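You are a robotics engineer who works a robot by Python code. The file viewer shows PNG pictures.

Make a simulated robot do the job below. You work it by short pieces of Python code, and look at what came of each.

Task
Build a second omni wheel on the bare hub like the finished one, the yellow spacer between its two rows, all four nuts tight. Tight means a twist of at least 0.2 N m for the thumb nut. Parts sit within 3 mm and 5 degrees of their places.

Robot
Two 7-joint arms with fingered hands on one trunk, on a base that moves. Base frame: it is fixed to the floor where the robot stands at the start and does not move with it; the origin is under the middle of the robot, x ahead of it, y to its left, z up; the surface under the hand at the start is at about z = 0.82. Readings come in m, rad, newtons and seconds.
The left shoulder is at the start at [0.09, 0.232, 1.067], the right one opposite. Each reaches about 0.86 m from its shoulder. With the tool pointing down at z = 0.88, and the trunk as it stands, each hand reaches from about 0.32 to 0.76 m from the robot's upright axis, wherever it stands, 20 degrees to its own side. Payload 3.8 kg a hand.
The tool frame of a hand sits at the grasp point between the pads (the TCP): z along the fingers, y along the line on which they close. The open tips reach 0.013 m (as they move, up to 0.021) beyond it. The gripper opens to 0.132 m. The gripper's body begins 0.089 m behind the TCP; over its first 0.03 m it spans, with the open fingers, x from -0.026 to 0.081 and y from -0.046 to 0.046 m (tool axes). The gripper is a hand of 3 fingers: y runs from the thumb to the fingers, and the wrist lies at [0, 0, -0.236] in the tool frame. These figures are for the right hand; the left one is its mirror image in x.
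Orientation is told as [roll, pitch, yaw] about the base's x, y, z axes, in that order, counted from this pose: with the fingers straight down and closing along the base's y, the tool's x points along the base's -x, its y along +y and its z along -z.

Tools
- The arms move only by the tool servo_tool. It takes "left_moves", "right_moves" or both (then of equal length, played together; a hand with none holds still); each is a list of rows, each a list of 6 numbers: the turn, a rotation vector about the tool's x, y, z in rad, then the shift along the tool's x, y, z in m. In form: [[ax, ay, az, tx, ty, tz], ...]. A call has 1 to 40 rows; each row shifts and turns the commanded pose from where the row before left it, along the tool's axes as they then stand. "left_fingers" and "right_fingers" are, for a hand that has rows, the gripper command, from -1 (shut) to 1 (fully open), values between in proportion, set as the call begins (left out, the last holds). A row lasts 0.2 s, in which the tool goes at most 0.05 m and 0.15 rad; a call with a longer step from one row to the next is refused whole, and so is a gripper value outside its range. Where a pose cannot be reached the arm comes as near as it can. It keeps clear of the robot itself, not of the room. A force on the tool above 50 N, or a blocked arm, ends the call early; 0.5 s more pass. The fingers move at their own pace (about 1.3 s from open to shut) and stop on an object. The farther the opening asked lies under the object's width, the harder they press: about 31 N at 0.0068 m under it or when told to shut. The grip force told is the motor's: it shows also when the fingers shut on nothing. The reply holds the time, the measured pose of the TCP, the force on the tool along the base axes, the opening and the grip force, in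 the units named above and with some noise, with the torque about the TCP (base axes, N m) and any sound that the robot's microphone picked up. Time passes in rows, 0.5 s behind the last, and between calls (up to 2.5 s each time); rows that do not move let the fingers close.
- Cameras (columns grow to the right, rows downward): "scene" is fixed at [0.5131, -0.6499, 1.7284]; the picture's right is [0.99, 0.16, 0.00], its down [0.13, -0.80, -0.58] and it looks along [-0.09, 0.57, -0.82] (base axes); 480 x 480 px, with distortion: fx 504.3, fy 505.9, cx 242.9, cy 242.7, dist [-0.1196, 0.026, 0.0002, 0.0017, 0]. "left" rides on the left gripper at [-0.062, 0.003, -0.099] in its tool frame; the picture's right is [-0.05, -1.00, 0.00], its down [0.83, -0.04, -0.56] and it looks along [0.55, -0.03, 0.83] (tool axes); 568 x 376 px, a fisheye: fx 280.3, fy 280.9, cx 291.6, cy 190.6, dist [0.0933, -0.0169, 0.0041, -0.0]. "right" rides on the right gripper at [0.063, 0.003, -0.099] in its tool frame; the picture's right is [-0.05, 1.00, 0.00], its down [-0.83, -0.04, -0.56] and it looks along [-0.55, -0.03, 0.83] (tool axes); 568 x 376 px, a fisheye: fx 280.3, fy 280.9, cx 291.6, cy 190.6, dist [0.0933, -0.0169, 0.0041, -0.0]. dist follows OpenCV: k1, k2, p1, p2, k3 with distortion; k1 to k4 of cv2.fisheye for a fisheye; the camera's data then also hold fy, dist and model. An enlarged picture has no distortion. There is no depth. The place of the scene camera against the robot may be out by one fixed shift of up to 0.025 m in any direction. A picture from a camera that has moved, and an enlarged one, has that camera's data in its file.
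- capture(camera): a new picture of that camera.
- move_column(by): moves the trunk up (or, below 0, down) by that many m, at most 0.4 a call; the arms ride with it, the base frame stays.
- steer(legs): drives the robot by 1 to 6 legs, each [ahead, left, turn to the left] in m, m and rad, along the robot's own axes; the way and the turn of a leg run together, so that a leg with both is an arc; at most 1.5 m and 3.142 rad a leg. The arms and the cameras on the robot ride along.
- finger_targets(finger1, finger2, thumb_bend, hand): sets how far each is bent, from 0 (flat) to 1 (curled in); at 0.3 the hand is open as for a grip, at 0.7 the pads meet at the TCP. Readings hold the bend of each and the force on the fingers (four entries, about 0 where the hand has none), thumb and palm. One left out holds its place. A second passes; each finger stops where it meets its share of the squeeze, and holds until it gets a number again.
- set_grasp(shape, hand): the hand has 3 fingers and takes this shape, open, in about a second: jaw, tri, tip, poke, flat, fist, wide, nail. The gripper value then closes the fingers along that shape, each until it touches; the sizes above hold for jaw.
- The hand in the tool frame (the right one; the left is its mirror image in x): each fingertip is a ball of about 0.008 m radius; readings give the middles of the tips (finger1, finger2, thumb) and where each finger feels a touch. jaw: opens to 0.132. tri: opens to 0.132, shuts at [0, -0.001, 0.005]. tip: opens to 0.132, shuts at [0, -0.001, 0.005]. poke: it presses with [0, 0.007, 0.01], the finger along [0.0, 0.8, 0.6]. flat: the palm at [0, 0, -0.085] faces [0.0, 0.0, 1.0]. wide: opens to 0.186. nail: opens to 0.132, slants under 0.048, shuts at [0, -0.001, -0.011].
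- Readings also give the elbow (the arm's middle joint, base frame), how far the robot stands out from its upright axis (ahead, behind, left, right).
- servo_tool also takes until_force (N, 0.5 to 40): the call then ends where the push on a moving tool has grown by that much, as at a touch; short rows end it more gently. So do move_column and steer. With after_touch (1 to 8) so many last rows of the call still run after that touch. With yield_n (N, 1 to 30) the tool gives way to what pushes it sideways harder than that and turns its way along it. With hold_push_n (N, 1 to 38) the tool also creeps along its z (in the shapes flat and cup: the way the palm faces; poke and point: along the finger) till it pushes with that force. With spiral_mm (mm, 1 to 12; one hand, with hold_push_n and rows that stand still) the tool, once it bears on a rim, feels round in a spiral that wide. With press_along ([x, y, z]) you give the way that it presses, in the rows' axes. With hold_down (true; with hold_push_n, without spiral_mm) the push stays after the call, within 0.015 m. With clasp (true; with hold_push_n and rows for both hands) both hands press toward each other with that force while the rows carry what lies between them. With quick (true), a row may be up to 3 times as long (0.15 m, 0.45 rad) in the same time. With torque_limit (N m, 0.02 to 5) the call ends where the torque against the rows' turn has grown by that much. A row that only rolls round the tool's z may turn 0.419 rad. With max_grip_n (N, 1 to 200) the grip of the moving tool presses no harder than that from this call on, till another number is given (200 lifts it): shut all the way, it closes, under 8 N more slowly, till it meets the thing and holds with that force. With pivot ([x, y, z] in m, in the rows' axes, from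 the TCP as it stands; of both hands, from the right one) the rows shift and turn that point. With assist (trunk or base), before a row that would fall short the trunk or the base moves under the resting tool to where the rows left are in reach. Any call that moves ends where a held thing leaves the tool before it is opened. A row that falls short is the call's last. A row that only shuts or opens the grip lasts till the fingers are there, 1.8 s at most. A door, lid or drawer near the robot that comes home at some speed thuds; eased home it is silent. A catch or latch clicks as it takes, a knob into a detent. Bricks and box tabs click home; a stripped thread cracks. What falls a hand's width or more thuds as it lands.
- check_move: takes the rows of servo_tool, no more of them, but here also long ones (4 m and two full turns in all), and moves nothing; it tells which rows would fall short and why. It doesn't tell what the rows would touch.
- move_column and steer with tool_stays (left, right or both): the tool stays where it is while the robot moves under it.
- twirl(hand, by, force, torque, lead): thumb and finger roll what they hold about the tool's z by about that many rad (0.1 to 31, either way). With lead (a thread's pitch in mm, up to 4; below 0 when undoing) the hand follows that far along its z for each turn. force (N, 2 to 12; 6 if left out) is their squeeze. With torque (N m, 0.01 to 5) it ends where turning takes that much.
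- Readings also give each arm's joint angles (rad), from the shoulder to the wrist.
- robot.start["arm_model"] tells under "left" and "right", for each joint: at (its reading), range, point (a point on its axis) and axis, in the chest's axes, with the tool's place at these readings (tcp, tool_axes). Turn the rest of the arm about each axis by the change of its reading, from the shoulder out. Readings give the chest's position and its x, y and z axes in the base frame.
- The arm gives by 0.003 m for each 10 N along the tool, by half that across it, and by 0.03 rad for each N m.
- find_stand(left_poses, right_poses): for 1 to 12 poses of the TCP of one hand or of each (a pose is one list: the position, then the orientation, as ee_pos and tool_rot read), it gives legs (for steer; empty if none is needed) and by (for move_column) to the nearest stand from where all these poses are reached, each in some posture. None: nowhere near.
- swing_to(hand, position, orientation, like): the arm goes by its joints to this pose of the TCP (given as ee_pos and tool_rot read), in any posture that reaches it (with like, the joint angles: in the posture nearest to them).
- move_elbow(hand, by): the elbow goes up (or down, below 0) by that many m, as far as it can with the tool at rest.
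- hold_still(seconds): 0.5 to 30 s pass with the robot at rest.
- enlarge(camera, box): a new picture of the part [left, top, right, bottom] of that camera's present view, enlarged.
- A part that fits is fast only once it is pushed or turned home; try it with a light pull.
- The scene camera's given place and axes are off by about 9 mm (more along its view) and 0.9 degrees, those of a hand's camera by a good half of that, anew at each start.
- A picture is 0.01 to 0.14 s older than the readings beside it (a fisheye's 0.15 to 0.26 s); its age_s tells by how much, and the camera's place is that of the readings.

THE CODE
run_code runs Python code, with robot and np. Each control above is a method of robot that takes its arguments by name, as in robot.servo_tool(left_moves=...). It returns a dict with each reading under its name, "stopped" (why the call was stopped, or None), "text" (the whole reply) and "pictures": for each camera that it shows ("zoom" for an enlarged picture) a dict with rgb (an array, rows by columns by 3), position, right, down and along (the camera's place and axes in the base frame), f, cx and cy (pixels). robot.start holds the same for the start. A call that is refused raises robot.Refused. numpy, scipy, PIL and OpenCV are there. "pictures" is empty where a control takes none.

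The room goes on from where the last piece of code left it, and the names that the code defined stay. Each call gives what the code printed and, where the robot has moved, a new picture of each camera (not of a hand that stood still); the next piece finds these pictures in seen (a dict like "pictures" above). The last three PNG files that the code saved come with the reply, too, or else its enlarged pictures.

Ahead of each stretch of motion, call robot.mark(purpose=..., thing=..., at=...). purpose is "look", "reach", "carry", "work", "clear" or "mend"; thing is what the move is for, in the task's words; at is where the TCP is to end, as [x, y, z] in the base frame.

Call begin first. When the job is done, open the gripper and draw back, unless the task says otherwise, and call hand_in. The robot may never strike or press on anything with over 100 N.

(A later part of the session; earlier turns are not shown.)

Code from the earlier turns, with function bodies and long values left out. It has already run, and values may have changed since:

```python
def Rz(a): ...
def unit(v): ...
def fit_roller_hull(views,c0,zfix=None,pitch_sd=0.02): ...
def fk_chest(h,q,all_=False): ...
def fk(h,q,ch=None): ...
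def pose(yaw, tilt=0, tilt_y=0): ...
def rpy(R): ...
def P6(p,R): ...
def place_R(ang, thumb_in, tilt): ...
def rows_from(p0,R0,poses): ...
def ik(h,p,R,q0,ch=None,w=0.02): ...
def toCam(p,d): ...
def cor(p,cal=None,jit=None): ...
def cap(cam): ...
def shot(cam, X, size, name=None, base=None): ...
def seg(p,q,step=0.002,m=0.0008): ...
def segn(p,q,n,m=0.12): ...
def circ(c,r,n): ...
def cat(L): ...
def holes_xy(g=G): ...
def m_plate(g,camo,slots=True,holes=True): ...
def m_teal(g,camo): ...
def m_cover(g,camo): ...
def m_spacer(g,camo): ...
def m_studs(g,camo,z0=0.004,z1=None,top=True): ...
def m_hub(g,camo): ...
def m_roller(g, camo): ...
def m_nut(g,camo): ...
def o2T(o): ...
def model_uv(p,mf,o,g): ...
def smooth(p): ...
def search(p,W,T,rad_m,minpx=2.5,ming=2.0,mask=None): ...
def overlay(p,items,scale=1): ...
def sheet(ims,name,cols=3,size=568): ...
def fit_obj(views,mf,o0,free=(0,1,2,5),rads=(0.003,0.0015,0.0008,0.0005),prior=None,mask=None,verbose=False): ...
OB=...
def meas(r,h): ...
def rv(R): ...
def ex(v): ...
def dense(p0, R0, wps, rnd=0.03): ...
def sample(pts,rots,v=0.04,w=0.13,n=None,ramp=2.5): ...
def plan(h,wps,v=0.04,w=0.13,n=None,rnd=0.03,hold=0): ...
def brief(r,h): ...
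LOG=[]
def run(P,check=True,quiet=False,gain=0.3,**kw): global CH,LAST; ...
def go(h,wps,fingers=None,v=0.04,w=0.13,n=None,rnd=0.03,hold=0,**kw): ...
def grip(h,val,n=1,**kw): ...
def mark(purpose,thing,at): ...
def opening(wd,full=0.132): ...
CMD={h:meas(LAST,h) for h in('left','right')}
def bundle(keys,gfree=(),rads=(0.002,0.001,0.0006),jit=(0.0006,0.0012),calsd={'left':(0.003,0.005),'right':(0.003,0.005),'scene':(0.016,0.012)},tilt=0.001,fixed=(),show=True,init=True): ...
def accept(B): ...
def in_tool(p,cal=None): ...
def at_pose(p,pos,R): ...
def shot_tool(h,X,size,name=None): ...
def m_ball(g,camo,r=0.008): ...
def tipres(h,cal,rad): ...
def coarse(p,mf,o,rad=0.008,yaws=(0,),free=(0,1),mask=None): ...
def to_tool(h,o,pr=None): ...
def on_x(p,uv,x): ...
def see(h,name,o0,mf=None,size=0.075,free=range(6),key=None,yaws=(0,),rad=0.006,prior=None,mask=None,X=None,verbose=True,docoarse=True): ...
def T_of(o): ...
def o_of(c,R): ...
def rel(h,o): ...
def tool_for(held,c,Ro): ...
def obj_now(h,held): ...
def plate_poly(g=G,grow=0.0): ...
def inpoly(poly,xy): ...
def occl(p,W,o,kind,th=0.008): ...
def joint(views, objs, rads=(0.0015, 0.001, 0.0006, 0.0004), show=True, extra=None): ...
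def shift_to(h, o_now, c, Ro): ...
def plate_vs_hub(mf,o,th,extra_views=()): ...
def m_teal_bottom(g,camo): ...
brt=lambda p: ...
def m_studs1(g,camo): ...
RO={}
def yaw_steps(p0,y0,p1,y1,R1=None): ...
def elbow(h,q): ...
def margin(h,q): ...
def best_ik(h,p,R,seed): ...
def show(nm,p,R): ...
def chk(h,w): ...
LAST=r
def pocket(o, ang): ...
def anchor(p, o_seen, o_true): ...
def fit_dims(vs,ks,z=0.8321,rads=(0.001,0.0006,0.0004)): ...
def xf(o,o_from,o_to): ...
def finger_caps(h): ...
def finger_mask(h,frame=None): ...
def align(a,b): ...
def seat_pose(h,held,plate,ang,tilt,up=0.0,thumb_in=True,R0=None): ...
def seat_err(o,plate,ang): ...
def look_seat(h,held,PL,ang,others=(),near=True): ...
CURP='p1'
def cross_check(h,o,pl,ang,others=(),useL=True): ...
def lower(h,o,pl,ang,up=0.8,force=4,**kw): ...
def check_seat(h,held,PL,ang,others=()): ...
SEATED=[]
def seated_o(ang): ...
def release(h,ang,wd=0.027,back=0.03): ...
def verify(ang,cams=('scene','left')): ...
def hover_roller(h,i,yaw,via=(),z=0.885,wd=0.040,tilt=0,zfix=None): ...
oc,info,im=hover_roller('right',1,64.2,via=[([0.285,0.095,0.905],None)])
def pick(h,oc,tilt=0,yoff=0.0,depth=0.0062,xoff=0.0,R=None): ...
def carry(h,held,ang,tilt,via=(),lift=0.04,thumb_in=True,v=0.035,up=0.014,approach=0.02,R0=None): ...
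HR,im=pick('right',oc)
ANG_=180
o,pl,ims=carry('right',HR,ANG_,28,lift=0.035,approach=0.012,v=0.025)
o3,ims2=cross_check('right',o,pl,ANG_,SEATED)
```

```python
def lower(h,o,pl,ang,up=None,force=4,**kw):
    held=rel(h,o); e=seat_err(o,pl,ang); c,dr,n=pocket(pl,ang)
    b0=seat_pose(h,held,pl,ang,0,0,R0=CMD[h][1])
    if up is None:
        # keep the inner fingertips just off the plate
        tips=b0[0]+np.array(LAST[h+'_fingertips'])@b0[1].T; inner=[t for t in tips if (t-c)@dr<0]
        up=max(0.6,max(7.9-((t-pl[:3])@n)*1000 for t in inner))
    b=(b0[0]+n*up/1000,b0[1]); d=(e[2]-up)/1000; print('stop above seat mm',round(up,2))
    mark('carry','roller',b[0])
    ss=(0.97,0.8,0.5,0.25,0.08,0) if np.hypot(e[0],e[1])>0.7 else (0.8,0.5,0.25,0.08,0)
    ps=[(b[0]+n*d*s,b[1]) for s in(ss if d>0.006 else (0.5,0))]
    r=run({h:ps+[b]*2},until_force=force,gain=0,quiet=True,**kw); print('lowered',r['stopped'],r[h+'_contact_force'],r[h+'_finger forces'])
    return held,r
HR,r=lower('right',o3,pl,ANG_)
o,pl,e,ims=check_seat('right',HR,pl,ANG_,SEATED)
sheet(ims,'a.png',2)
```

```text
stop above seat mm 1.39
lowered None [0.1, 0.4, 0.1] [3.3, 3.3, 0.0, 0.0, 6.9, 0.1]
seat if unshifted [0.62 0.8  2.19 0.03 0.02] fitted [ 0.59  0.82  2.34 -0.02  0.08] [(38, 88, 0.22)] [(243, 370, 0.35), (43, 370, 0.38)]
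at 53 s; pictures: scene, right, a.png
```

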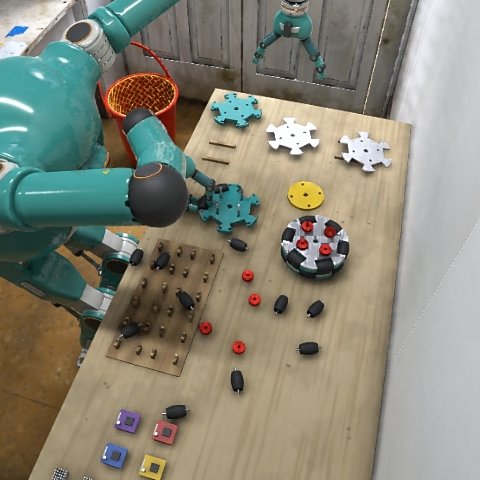

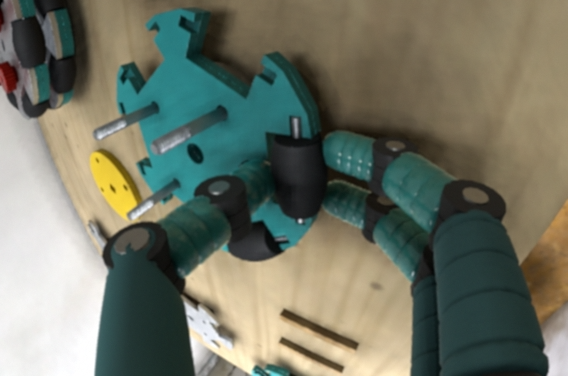

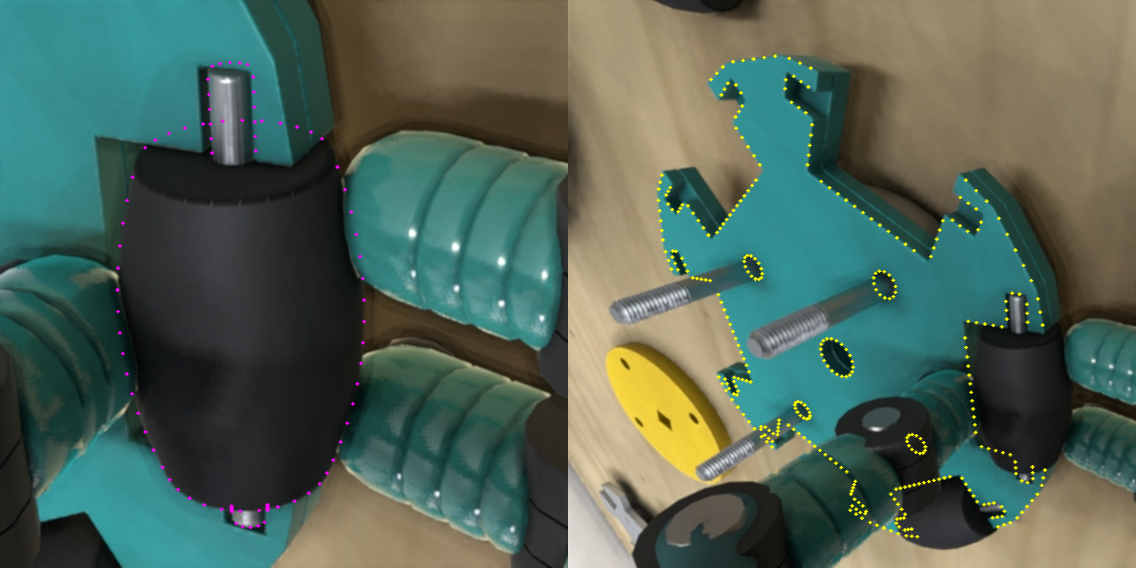

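```python
def settle(h,e,pl,ang,up):
    c,d,n=pocket(pl,ang); t=np.cross(n,d); p,R=CMD[h]
    tg=p-(0.6*e[0]*d+0.6*e[1]*t+max(e[2]-up,0)*n)/1000
    mark('carry','roller',tg); r=run({h:[(tg,R)]},gain=0,quiet=True); print('settled',r[h+'_contact_force'])
settle('right',e,pl,ANG_,1.3)
release('right',180)
oc,info,im=hover_roller('right',8,54.3,via=[([0.31,0.03,0.935],None),([0.50,-0.11,0.935],pose(58))])
sheet([im]+verify(180),'a.png')
```

```text
settled [0.4, -0.2, 0.5]
released None 0.026 [-0.3, -0.6, -0.6]
right t=58.8 stop=None pos=[ 0.5831 -0.1481  0.8849] rot=[ 0.2  0.  54.1] F=[-0.9, 0.9, -0.2] T=[0.03, 0.02, -0.01] w=0.0396 grip=0.0
   q=[2.14, 0.913, -1.527, 0.906, -1.332, 1.574, 1.077] tips=[[0.0117, 0.0285, 0.0052], [-0.0124, 0.0285, 0.0048], [0.0002, -0.0291, 0.0038]] ff=[0.1, 0.0, 0.0, 0.0, 0.1, 0.0]
   right joints allow a turn about the tool's z of: [1.92, -4.014]
   rows 15 err mm [-0.8 -1.1 -0.1] deg [ 0.1   0.14 -0.21]
[ 0.5838 -0.1487  0.8321] [ 0.      0.1324 53.9624] [(69, 88, 0.37)]
plate by scene [0.3737 0.0815 0.8441] -0.22881894062951177 [(259, 370, 0.15)]
at 59 s; pictures: scene, right, a.png
```

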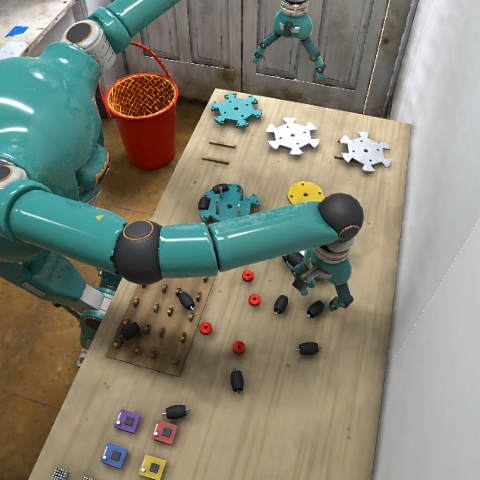

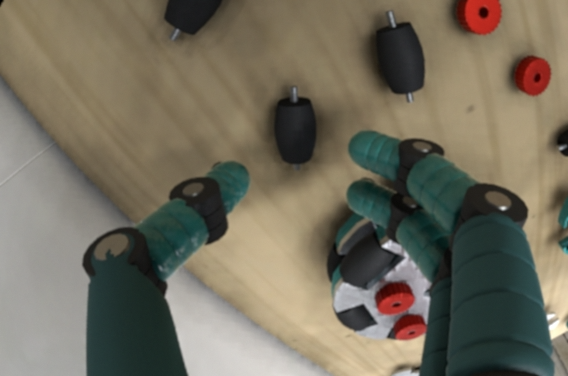

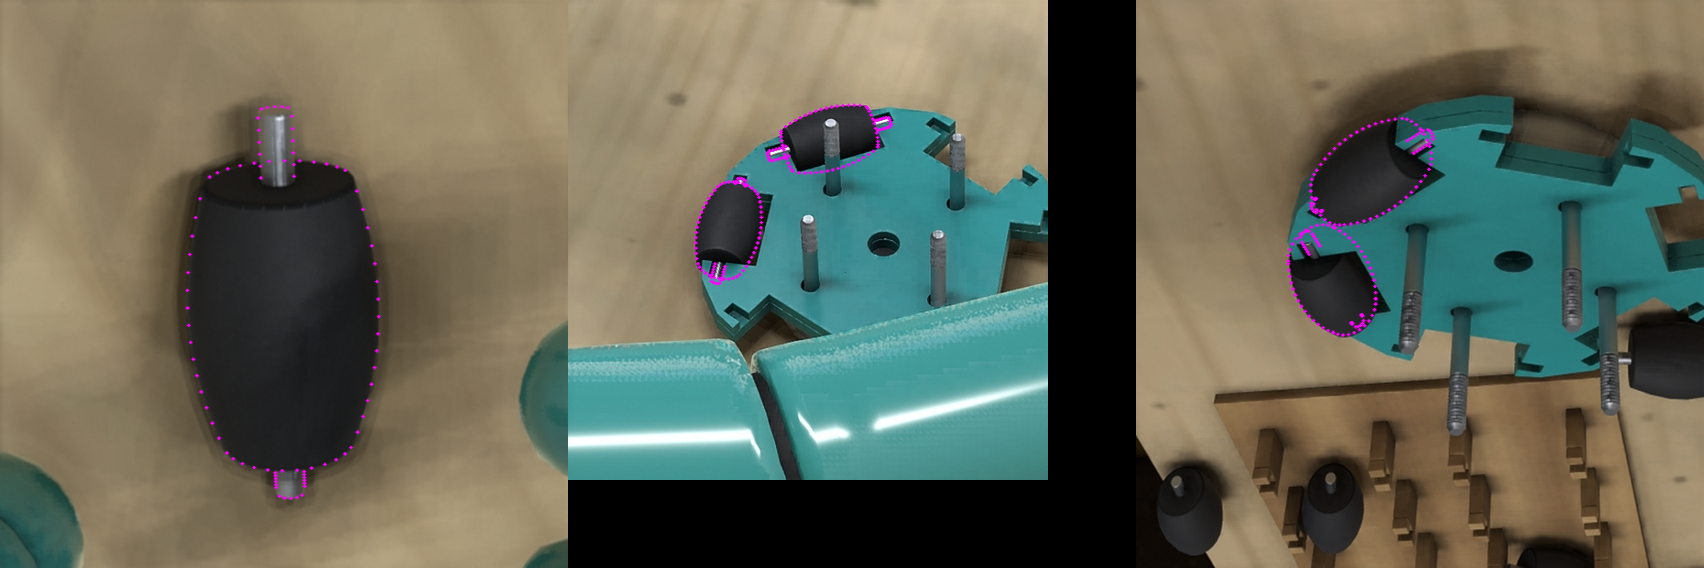

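```python
HR,im=pick('right',oc,depth=0.007); ANG_=60
o,pl,ims=carry('right',HR,ANG_,35,via=[([0.52,-0.08,0.935],None),([0.43,0.12,0.925],None)],lift=0.06,approach=0.025,up=0.016)
o3,ims2=cross_check('right',o,pl,ANG_,SEATED)
sheet([im]+ims+ims2,'a.png')
```

```text
width 0.0192 [2.8, 3.5, 0.0, 0.0, 6.1, 0.1] [-0.8, 0.1, 0.0] [[0.0121, 0.0169, 0.0052], [-0.0117, 0.0164, 0.0054], [-0.0004, -0.0175, 0.004]]
held [-0.42  0.73  5.8 ] [-0.03  0.82] [(44, 88, 0.44)]
right t=65.1 stop=None pos=[0.4041 0.1376 0.8606] rot=[-34.8  -0.7 -29.9] F=[-0.4, 0.4, -0.9] T=[0.0, -0.03, -0.02] w=0.0183 grip=8.1
   q=[2.403, -0.005, -2.101, 0.585, -0.805, 1.922, 2.99] tips=[[0.0118, 0.0165, 0.0051], [-0.0117, 0.0164, 0.0054], [-0.0004, -0.0175, 0.004]] ff=[3.4, 2.8, 0.0, 0.1, 6.0, 0.1]
   right joints allow a turn about the tool's z of: [0.0, -5.934]
   rows 18 err mm [-0.7  1.3 -2. ] deg [ 0.16 -0.17 -0.13]
roller [(54, 88, 0.42)] in tool [-0.66  0.36  6.25] plate [0.3751 0.0794 0.8467] [-0.09  0.28 -0.08] [(224, 370, 0.41), (45, 370, 0.42)]
radial, axial, up mm; yaw, pitch deg: [ 0.93  2.51 12.8  -0.13 -0.25]
  scene plate shift [ 0.02 -0.08] 0.02 [(323, 370, 0.13)]
  with scene [ 0.7   2.28 12.44 -0.4  -0.64] [(46, 88, 0.67), (50, 88, 0.48)] [(323, 370, 0.13)]
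  with left [ 0.87  2.4  12.65 -0.34 -0.58] [(54, 88, 0.51), (29, 88, 0.23)] [(136, 370, 0.27)]
  all [ 0.71  2.31 12.46 -0.37 -0.53] [(43, 88, 0.67), (52, 88, 0.42), (30, 88, 0.13)] in tool [-0.85  0.37  6.65]
at 65 s; pictures: scene, right, a.png
```

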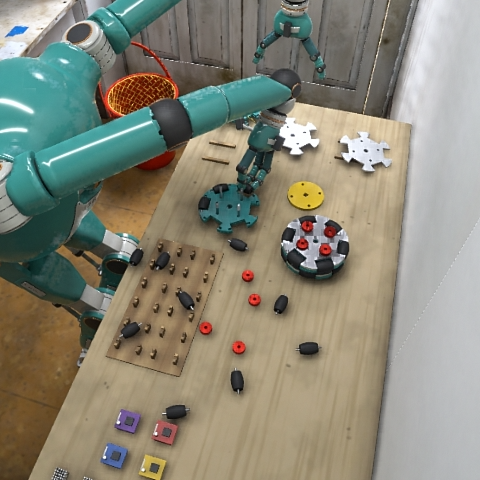

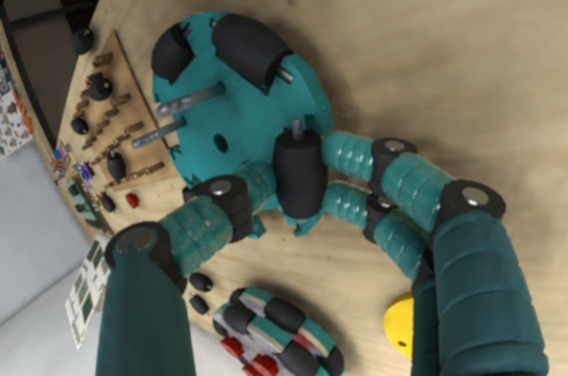

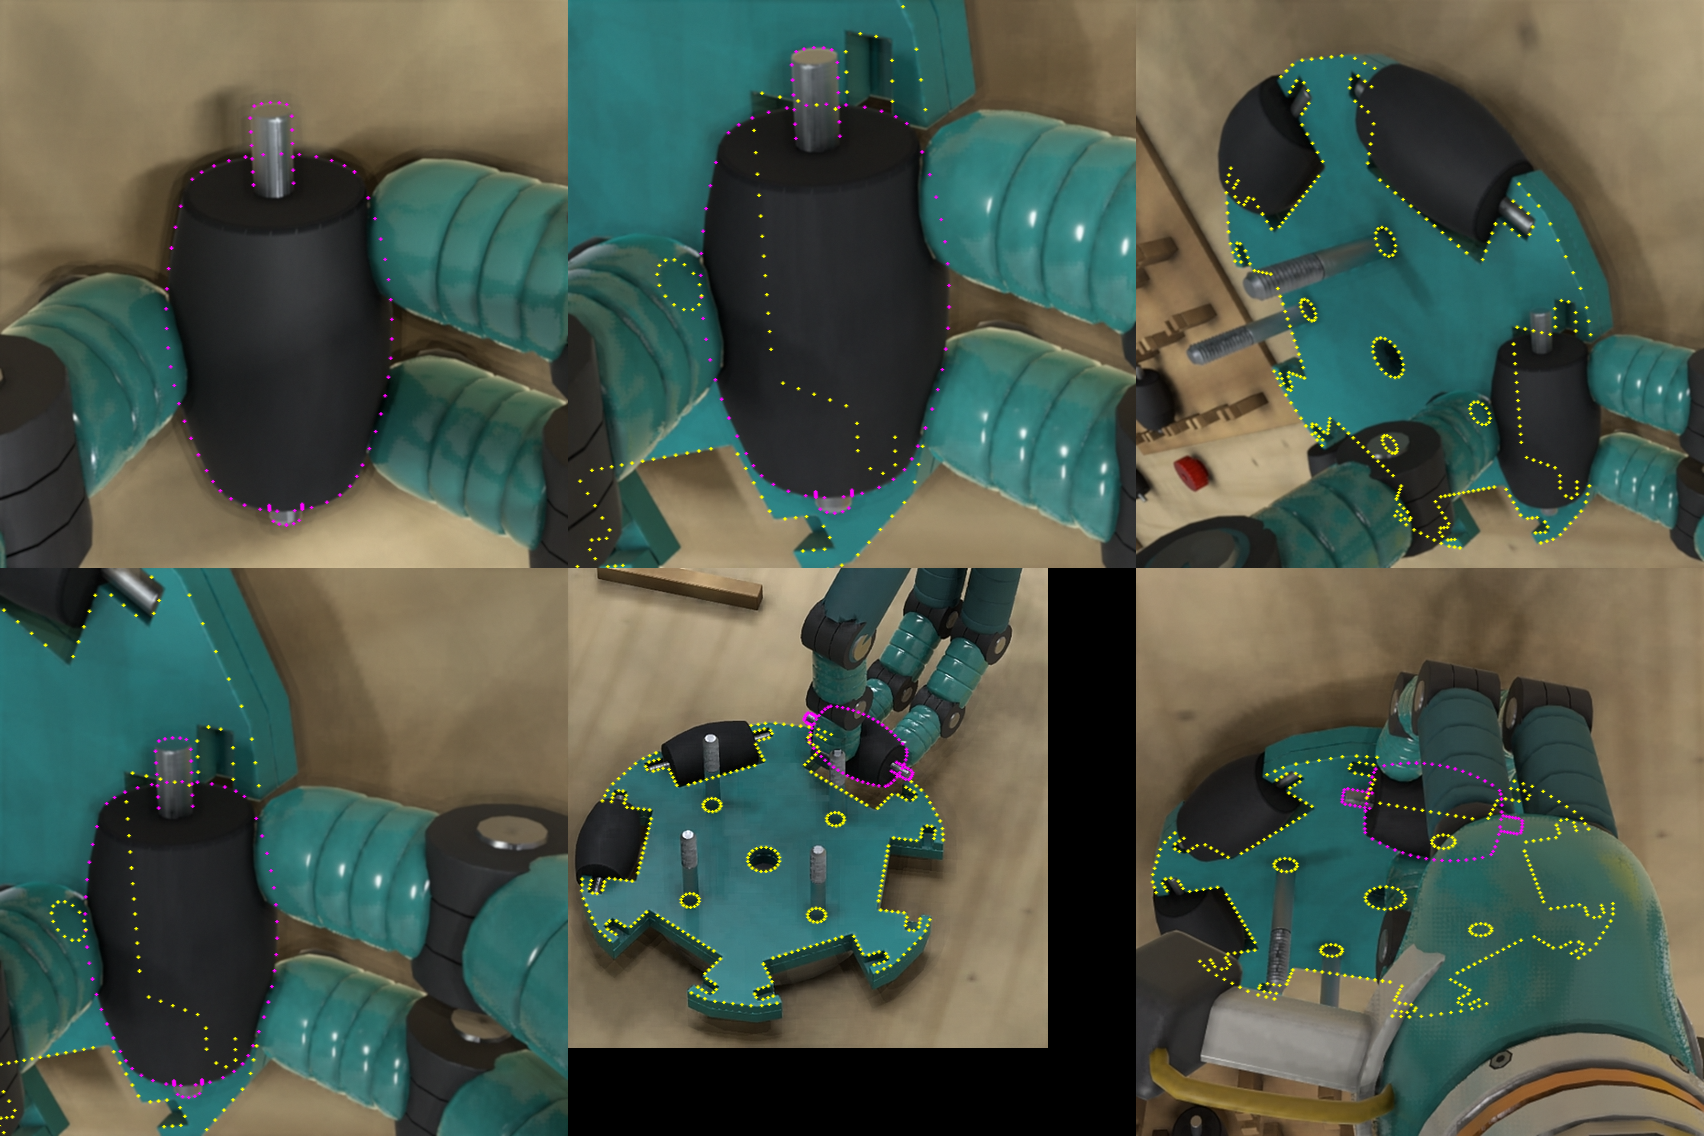

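```python
for h_,t_,p_,R_,pm_,Rm_ in LOG[-22:]: print(h_,t_,p_,np.round((pm_-p_)*1000,1),np.round(np.degrees(rv(Rm_@R_.T)),2))
HR,r=lower('right',o3,pl,ANG_,up=5.5)
o,pl,e,ims=check_seat('right',HR,pl,ANG_,SEATED); print(np.round((LOG[-1][4]-LOG[-1][2])*1000,1),r['right_joint angles'])
sheet(ims,'a.png',2)
```

```text
left 13.6 [0.3748 0.0805 0.8919] [-0.1  0.1 -0.9] [-0.01 -0.11  0.13]
left 16.6 [0.3748 0.0805 0.8409] [-0.2 -0.5  2.7] [-0.01  0.01 -0.16]
left 17.8 [0.3746 0.08   0.8436] [-0.1 -0.1  0. ] [ 0.06 -0.1  -0.  ]
left 22.8 [0.47 0.42 0.99] [ 0.  -0.1  0.9] [-0.23 -0.17 -0.01]
right 29.1 [0.2677 0.1154 0.885 ] [-0.3  0.   2.3] [-0.17 -0.12  0.17]
right 34.6 [0.3488 0.1733 0.885 ] [ 1.2  0.  -0.6] [ 0.13 -0.13 -0.17]
right 35.9 [0.3465 0.1739 0.8393] [-0.7 -1.4 -0.8] [-0.05  0.26 -0.05]
right 37.5 [0.3463 0.1735 0.8391] [-0.6 -1.  -0.3] [-0.04  0.18 -0.04]
right 40.2 [0.343  0.1342 0.8617] [-0.1  0.5  0.4] [-0.07  0.12  0.04]
right 41.8 [0.3426 0.1342 0.8476] [-1.   0.3 -0.6] [-0.05  0.07  0.27]
right 44.0 [0.3341 0.1492 0.8762] [-0.4  0.5  0.1] [-0.05  0.07  0.27]
right 46.3 [0.2618 0.0351 0.885 ] [-1.2 -1.4  0. ] [ 0.1  -0.05 -0.14]
right 47.7 [0.2615 0.0343 0.8387] [ 0.   1.2 -1.4] [ 0.05 -0.15 -0.06]
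right 48.9 [0.2615 0.0347 0.8383] [ 0.   0.8 -1. ] [ 0.04 -0.11 -0.04]
right 51.2 [0.3116 0.0826 0.8597] [ 2.   2.2 -0.3] [0.02 0.1  0.12]
right 53.0 [0.311  0.0808 0.8483] [ 0.2 -0.2 -0.3] [-0.12  0.07  0.05]
right 53.6 [0.3114 0.0813 0.8472] [-1.5 -0.1  0.8] [-0.12  0.07  0.05]
right 55.8 [0.2973 0.0813 0.8777] [-0.  -1.3  0.2] [-0.12  0.07  0.05]
right 58.8 [ 0.5839 -0.147   0.885 ] [-0.8 -1.1 -0.1] [ 0.1   0.14 -0.21]
right 60.1 [ 0.5838 -0.1487  0.8391] [ 1.  -0.2  0. ] [-0.06  0.11  0.12]
right 61.3 [ 0.5841 -0.1487  0.8391] [ 0.8 -0.3  0. ] [0.05 0.01 0.09]
right 65.1 [0.4048 0.1363 0.8626] [-0.7  1.3 -2. ] [ 0.16 -0.17 -0.13]
stop above seat mm 5.5
lowered None [-0.1, -0.1, 3.8] [2.7, 3.3, 0.0, 0.1, 8.1, 0.0]
seat if unshifted [-5.15 -2.41  4.88  0.19 -0.48] fitted [-5.   -2.17  5.7   0.11 -2.36] [(32, 88, 0.65)] [(109, 370, 0.67), (21, 370, 0.57)]
[-0.8  0.7  2.6] [2.388, -0.005, -2.101, 0.564, -0.806, 1.925, 2.981]
at 67 s; pictures: scene, right, a.png
```

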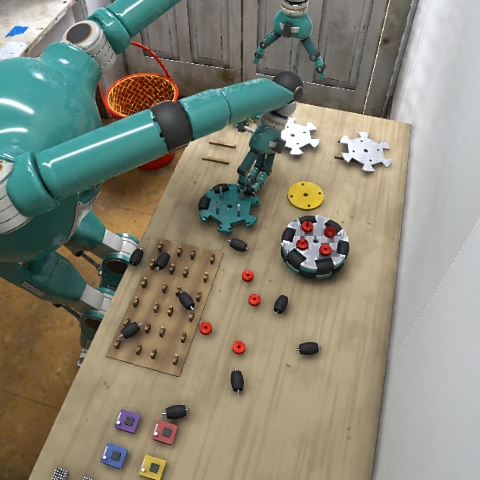

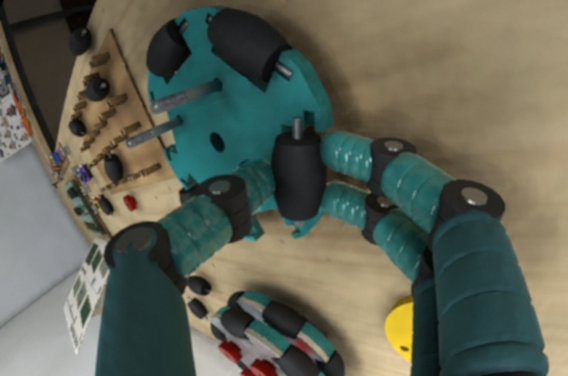

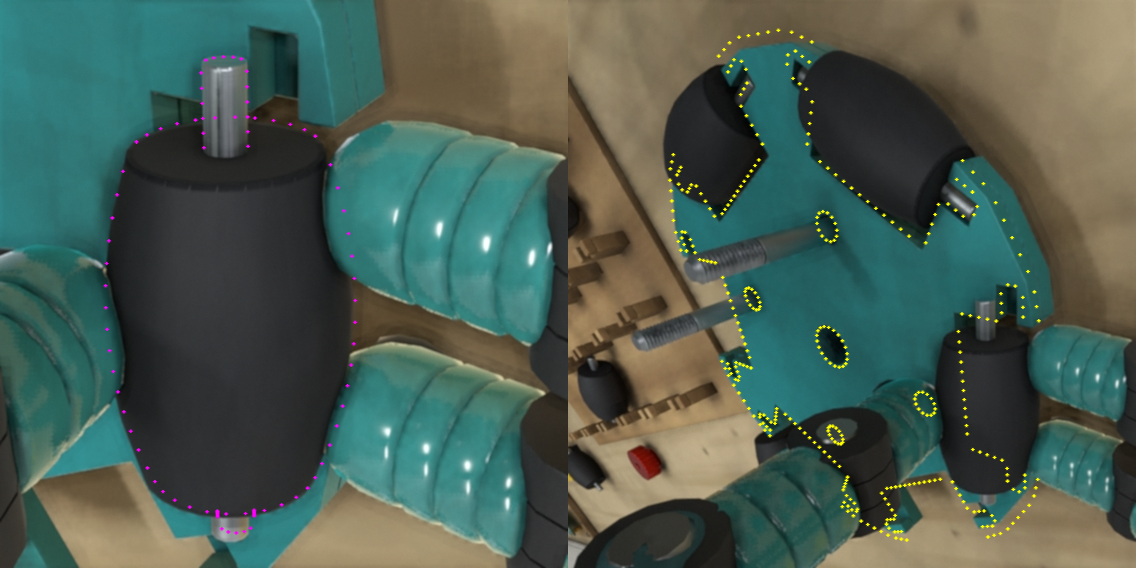

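```python
PLc=np.r_[0.3751,0.0794,0.8467,0,0,0]
o,pl,ims=look_seat('right',HR,PLc,ANG_,SEATED)
o3,ims2=cross_check('right',o,pl,ANG_,SEATED)
sheet(ims+ims2,'a.png')
```

```text
roller [(60, 88, 0.51)] in tool [-0.92 -0.26  6.06] plate [0.3763 0.0846 0.8458] [ 0.06  0.44 -0.22] [(99, 370, 0.67), (15, 370, 0.71)]
radial, axial, up mm; yaw, pitch deg: [-5.24 -1.51  7.23 -1.6  -5.62]
  scene plate shift [0.13 0.26] -0.37 [(300, 370, 0.2)]
  with scene [-5.44 -1.82  6.96 -1.66 -5.63] [(53, 88, 0.54), (30, 88, 0.58)] [(300, 370, 0.2)]
  with left [-5.15 -1.43  7.33 -1.52 -5.54] [(63, 88, 0.45), (26, 88, 0.41)] [(146, 370, 0.29)]
  all [-5.3  -1.57  7.16 -1.62 -5.65] [(59, 88, 0.59), (18, 88, 0.93), (27, 88, 0.52)] in tool [-0.97 -0.27  6.15]
at 67 s; pictures: a.png
```

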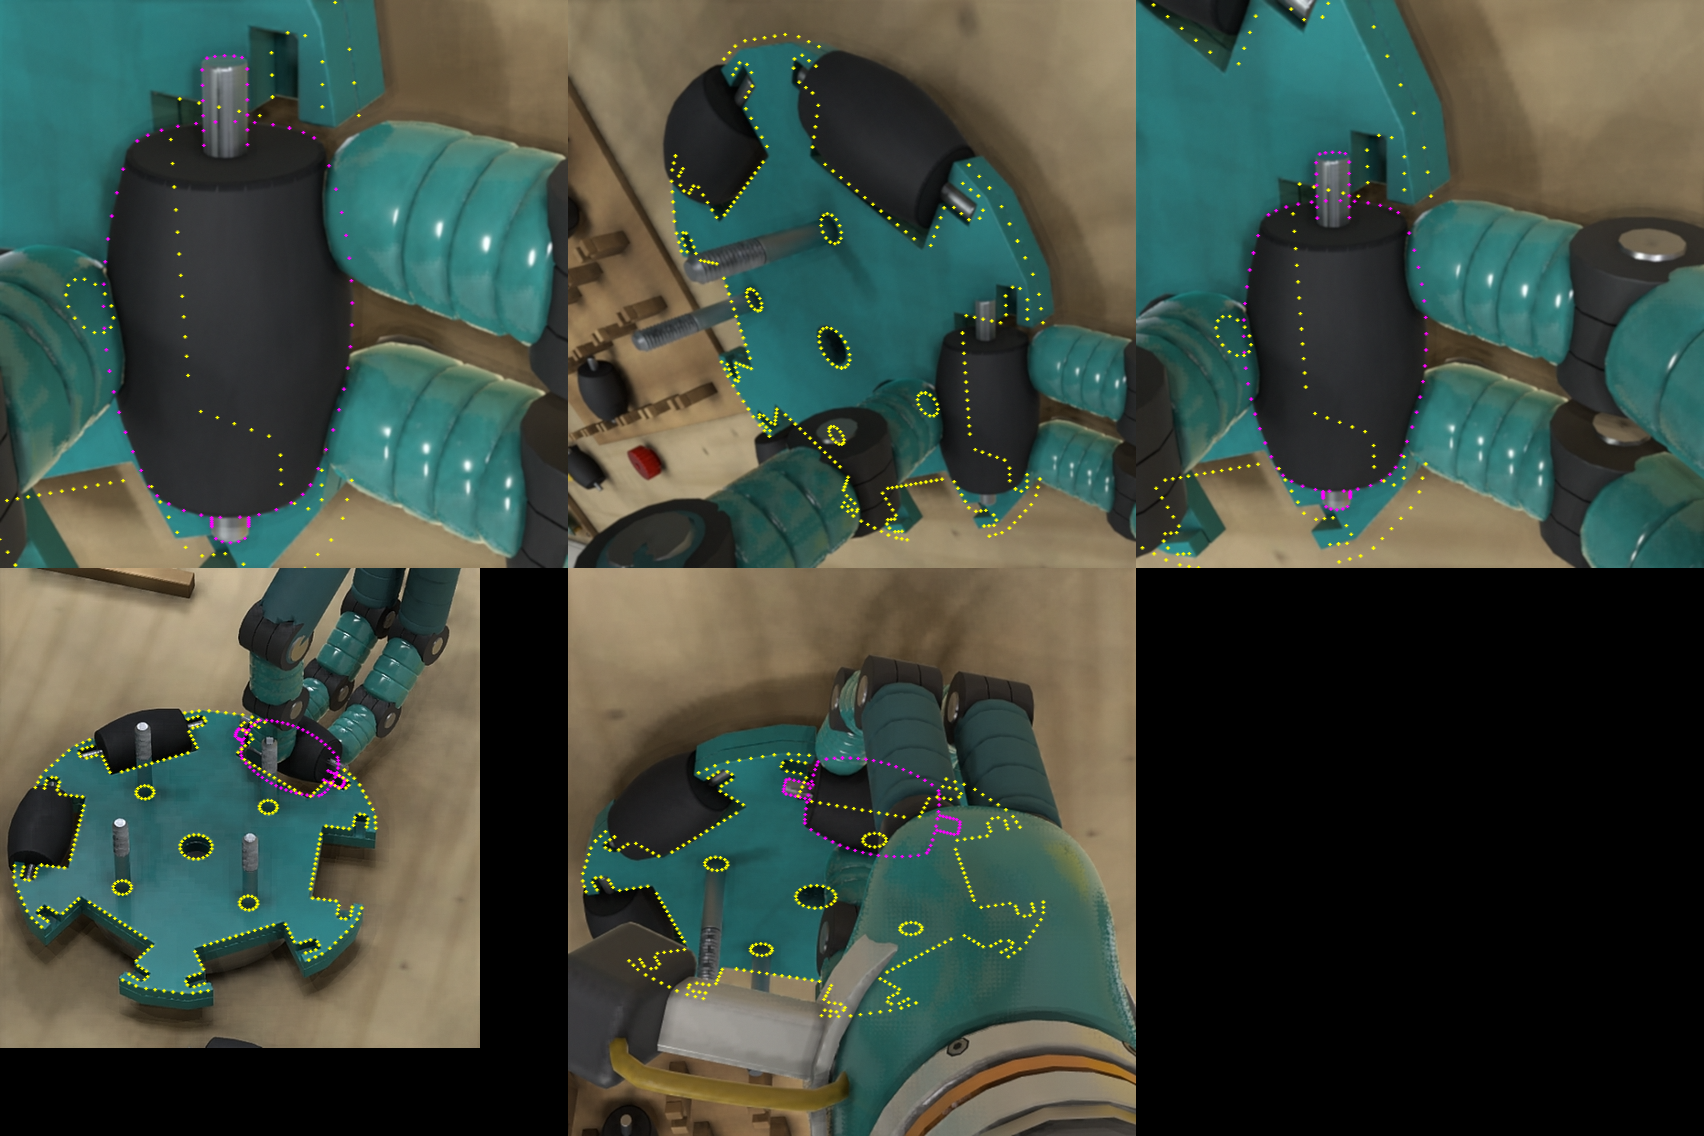

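```python
def fit_plate(views,mf,PL,mask,prior=[.004,.004,.004,.02,.02,.02],good=None,rad=0.005):
    best=None; p=views[0]; ray_=unit(PL[:3]-p['position'])
    for k,(dd,co) in enumerate([(0,False),(0,True),(0.003,True),(-0.003,True),(0.006,True),(-0.006,True)]):
        o=PL.copy(); o[:3]+=ray_*dd
        if co: o=coarse(p,mf,o,rad,free=None,mask=mask)
        o,info=fit_obj(views,mf,o,range(6),rads=(0.002,0.001,0.0006,0.0004),mask=mask,prior=prior)
        sc=sum(i[0] for i in info)
        if best is None or sc>best[0]: best=(sc,o,info)
        if k>=1 and best[2][0][2] is not None and best[2][0][2]<0.45 and best[2][0][0]>(good or 140): break
    return best[1],best[2]
def look_seat(h,held,PL,ang,others=(),seated=False):
    o0=obj_now(h,held); fm=finger_mask(h)
    qr=at_pose(shot(h,o0[:3],0.03),*CMD[h]); qp=at_pose(shot(h,PL[:3],0.075),*CMD[h]); qs=at_pose(shot(h,pocket(PL,ang)[0],0.04),*CMD[h])
    def pm(p,W,uv):
        m=fm(p,W,uv)|occl(p,W,o0,'roller')
        for oo in others: m|=occl(p,W,xf(oo,OB[CURP],PL),'roller')
        return m
    pl,i2=fit_plate([qp,qs],m_teal,PL,pm)
    def rm(p,W,uv): return fm(p,W,uv)|occl(p,W,pl,'plate',0.010)
    if seated: o,i1=fit_obj([qr],m_roller,o0,(0,1,2,4,5),rads=(0.0008,0.0006,0.0004),mask=rm,prior=[.0006,.0006,.0006,.04,.04])
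    else: o,i1=fit_obj([qr],m_roller,coarse(qr,m_roller,o0,0.002,free=None,mask=rm),(0,1,2,4,5),rads=(0.0015,0.001,0.0006,0.0004),mask=rm,prior=[.002,.002,.002,.05,.05])
    print('roller',i1,'in tool',np.round(to_tool(h,o)[:3]*1000,2),'plate',pl[:3],np.round(np.degrees(pl[3:]),2),i2)
    print('radial, axial, up mm; yaw, pitch deg:',np.round(seat_err(o,pl,ang),2),' if unshifted',np.round(seat_err(o0,pl,ang),2))
    return o,pl,[overlay(qr,[(m_roller,o),(m_teal,pl,(255,255,0))]),overlay(qp,[(m_teal,pl,(255,255,0))])]
o,pl,ims=look_seat('right',HR,PLc,ANG_,SEATED)
o3,ims2=cross_check('right',o,pl,ANG_,SEATED)
sheet(ims+ims2,'a.png',2)
```

```text
roller [(59, 88, 0.53)] in tool [-0.94 -0.26  6.1 ] plate [0.3751 0.0804 0.8434] [-0.38  0.59 -0.31] [(205, 370, 0.41), (53, 370, 0.34)]
radial, axial, up mm; yaw, pitch deg: [-1.15 -0.38 10.11 -1.68 -5.6 ]  if unshifted [-0.93 -0.3   9.29 -0.23 -0.13]
  scene plate shift [0.13 0.27] -0.38 [(314, 370, 0.21)]
  with scene [-1.26 -0.55  9.97 -1.6  -5.5 ] [(53, 88, 0.7), (60, 88, 0.37)] [(314, 370, 0.21)]
  with left [-1.13 -0.38 10.1  -1.72 -5.67] [(61, 88, 0.45), (24, 88, 0.35)] [(142, 370, 0.27)]
  all [-1.24 -0.54  9.97 -1.6  -5.49] [(55, 88, 0.64), (58, 88, 0.38), (24, 88, 0.37)] in tool [-1.1  -0.26  6.26]
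at 67 s; pictures: a.png
```

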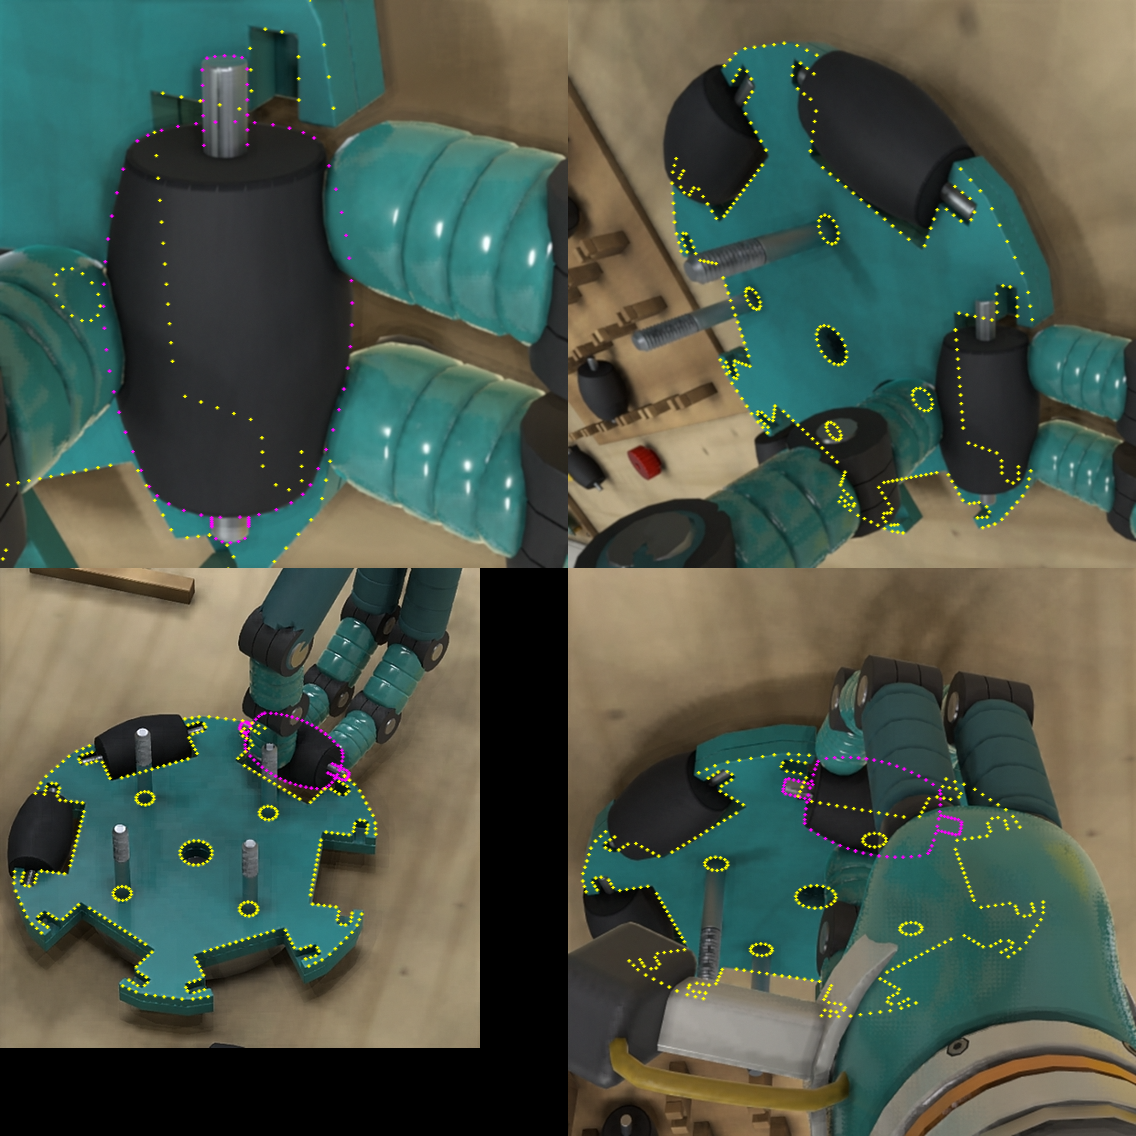

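```python
c,d,n=pocket(pl,ANG_); t=np.cross(n,d); p,R=CMD['right']; tg=p+0.0058*n+0.0008*d+0.0004*t
mark('mend','roller',tg)
r=run({'right':[(tg,R)]*3},gain=0)
pl[2]=0.8455
o,pl,ims=look_seat('right',HR,pl,ANG_,SEATED)
o3,ims2=cross_check('right',o,pl,ANG_,SEATED)
sheet(ims+ims2,'a.png',2)
```

```text
right t=67.7 stop=None pos=[0.4072 0.1363 0.8618] rot=[-34.8  -0.2 -30.2] F=[0.4, 0.3, -0.2] T=[-0.02, 0.01, 0.03] w=0.0187 grip=7.9
   q=[2.391, -0.01, -2.1, 0.545, -0.805, 1.939, 2.972] tips=[[0.0118, 0.0165, 0.0051], [-0.0115, 0.0172, 0.0051], [-0.0007, -0.0179, 0.0034]] ff=[3.4, 2.8, 0.0, 0.1, 6.0, 0.1]
   right joints allow a turn about the tool's z of: [0.0, -5.934]
   rows 3 err mm [0.8 0.5 0.9] deg [ 0.13 -0.09 -0.07]
roller [(56, 88, 0.49)] in tool [-0.76  0.12  6.35] plate [0.3748 0.08   0.8452] [-0.3   0.26 -0.36] [(222, 370, 0.43), (51, 370, 0.39)]
radial, axial, up mm; yaw, pitch deg: [ 0.41  0.2  13.37 -0.45 -0.62]  if unshifted [ 0.45  0.11 12.98 -0.28  0.12]
  scene plate shift [0.15 0.05] -0.25 [(335, 370, 0.15)]
  with scene [ 0.68  0.43 13.75 -0.02 -0.02] [(53, 88, 0.5), (49, 88, 0.6)] [(335, 370, 0.15)]
  with left [ 0.37  0.17 13.29 -0.5  -0.73] [(57, 88, 0.46), (27, 88, 0.33)] [(138, 370, 0.26)]
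  all [ 0.52  0.27 13.48 -0.31 -0.48] [(50, 88, 0.49), (34, 88, 0.8), (29, 88, 0.52)] in tool [-0.69  0.14  6.21]
at 68 s; pictures: scene, right, a.png
```

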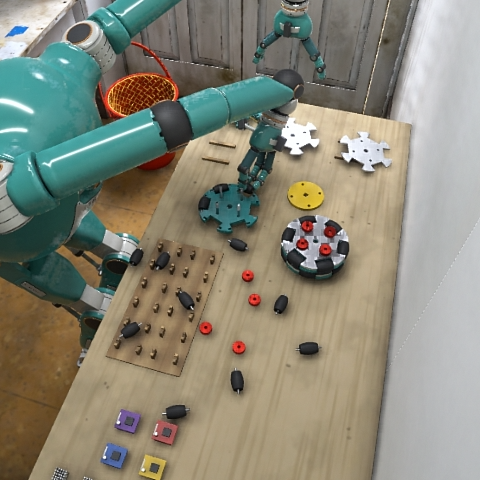

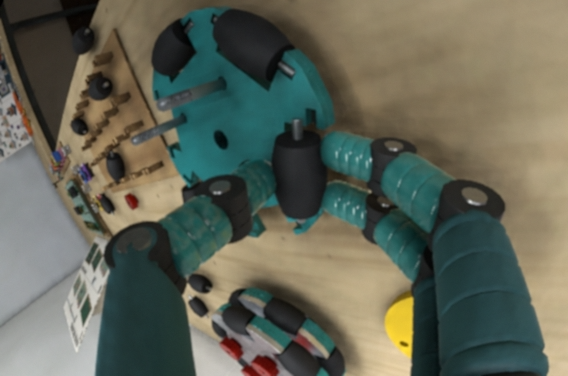

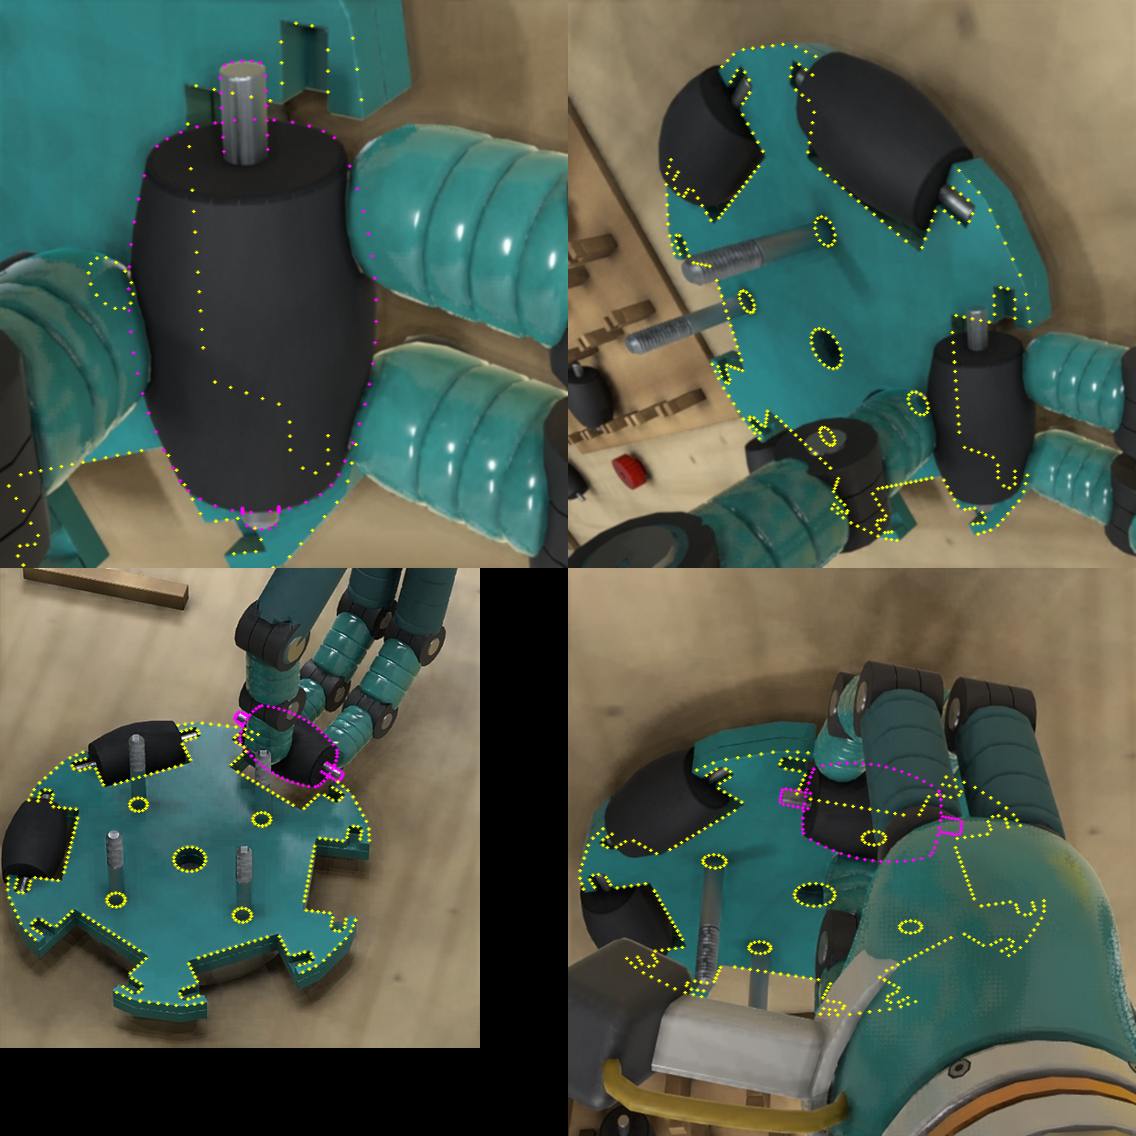

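```python
HR=rel('right',o3); c,d,n=pocket(pl,ANG_); t=np.cross(n,d); p,R=CMD['right']; tg=p-0.0078*n+0.0001*t
mark('carry','roller',tg)
r=run({'right':[(p+(tg-p)*s,R) for s in(0.3,0.65,0.9,1,1,1)]},gain=0,until_force=3)
o,pl,ims=look_seat('right',HR,pl,ANG_,SEATED,seated=True)
sheet(ims,'a.png',2)
```

```text
right t=69.1 stop=None pos=[0.4056 0.1344 0.8542] rot=[-34.8  -0.2 -30.2] F=[-0.1, 0.4, -0.9] T=[-0.01, 0.03, -0.01] w=0.0187 grip=8.2
   q=[2.381, -0.01, -2.103, 0.553, -0.81, 1.925, 2.976] tips=[[0.0118, 0.0165, 0.0051], [-0.0115, 0.0172, 0.0051], [-0.0007, -0.0179, 0.0034]] ff=[3.5, 2.9, 0.1, 0.0, 6.0, 0.1]
   right joints allow a turn about the tool's z of: [0.0, -5.934]
   rows 6 err mm [-0.7 -1.4  1.1] deg [ 0.13 -0.09 -0.07]
roller [(54, 88, 0.42)] in tool [-0.78  0.09  6.43] plate [0.3745 0.0809 0.8442] [-0.3   0.28 -0.38] [(208, 370, 0.4), (55, 370, 0.35)]
radial, axial, up mm; yaw, pitch deg: [-0.29 -0.42  6.55 -0.37 -0.56]  if unshifted [-0.12 -0.33  6.71 -0.32 -0.5 ]
at 69 s; pictures: scene, right, a.png
```

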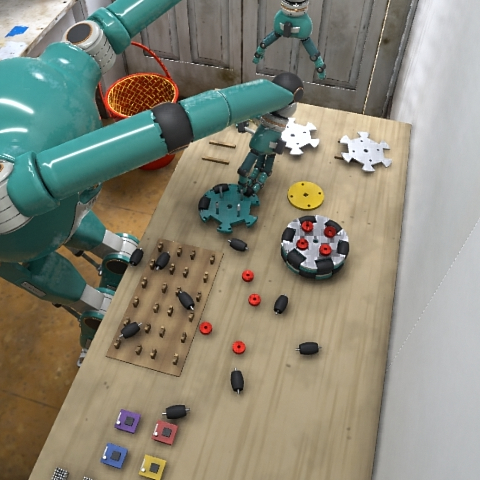

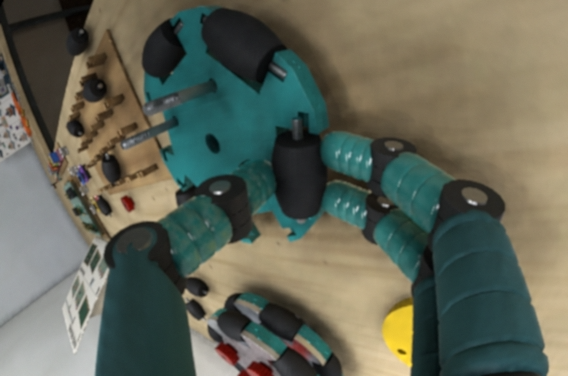

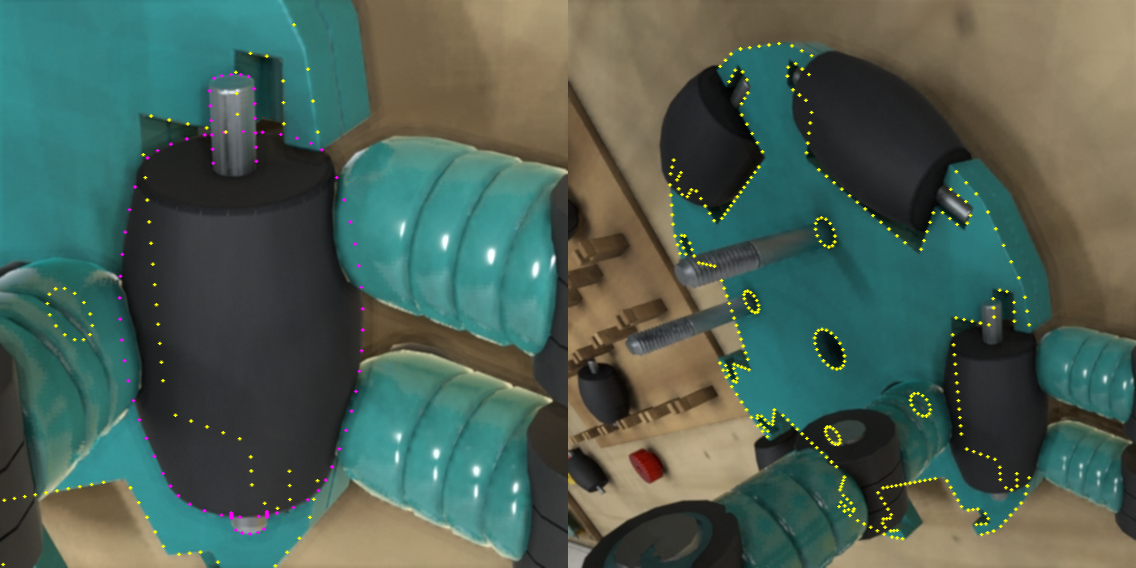

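```python
def step_down(h,o,pl,ang,up,g=0.7,force=3):
    e=seat_err(o,pl,ang); c,d,n=pocket(pl,ang); t=np.cross(n,d); p,R=CMD[h]; held=rel(h,o)
    lat=-(g*e[0]*d+g*e[1]*t)/1000; dz=-(e[2]-up)/1000*n
    R2=seat_pose(h,held,pl,ang,0,0,R0=R)[1] if np.hypot(e[3],e[4])>0.8 else R
    tg=p+lat+dz+R@held[0]-R2@held[0]
    mark('carry','roller',tg)
    r=run({h:[(tg-dz*s,R2) for s in(0.75,0.35,0.1,0,0,0)]},gain=0,until_force=force,quiet=True); print('down',r['stopped'],r[h+'_contact_force'],r[h+'_finger forces'])
    return held
HR=step_down('right',o,pl,ANG_,0.7)
o,pl,ims=look_seat('right',HR,pl,ANG_,SEATED,seated=True)
sheet(ims,'a.png',2)
```

```text
down None [-0.5, 0.3, 0.4] [3.3, 2.9, 0.0, 0.1, 5.9, 0.0]
roller [(21, 88, 0.62)] in tool [-0.85  0.06  6.51] plate [0.3743 0.0811 0.8444] [-0.33  0.26 -0.36] [(237, 370, 0.36), (72, 370, 0.29)]
radial, axial, up mm; yaw, pitch deg: [-0.25 -0.56  0.48 -1.   -1.06]  if unshifted [-0.18 -0.5   0.52 -0.36 -0.53]
at 71 s; pictures: scene, right, a.png
```

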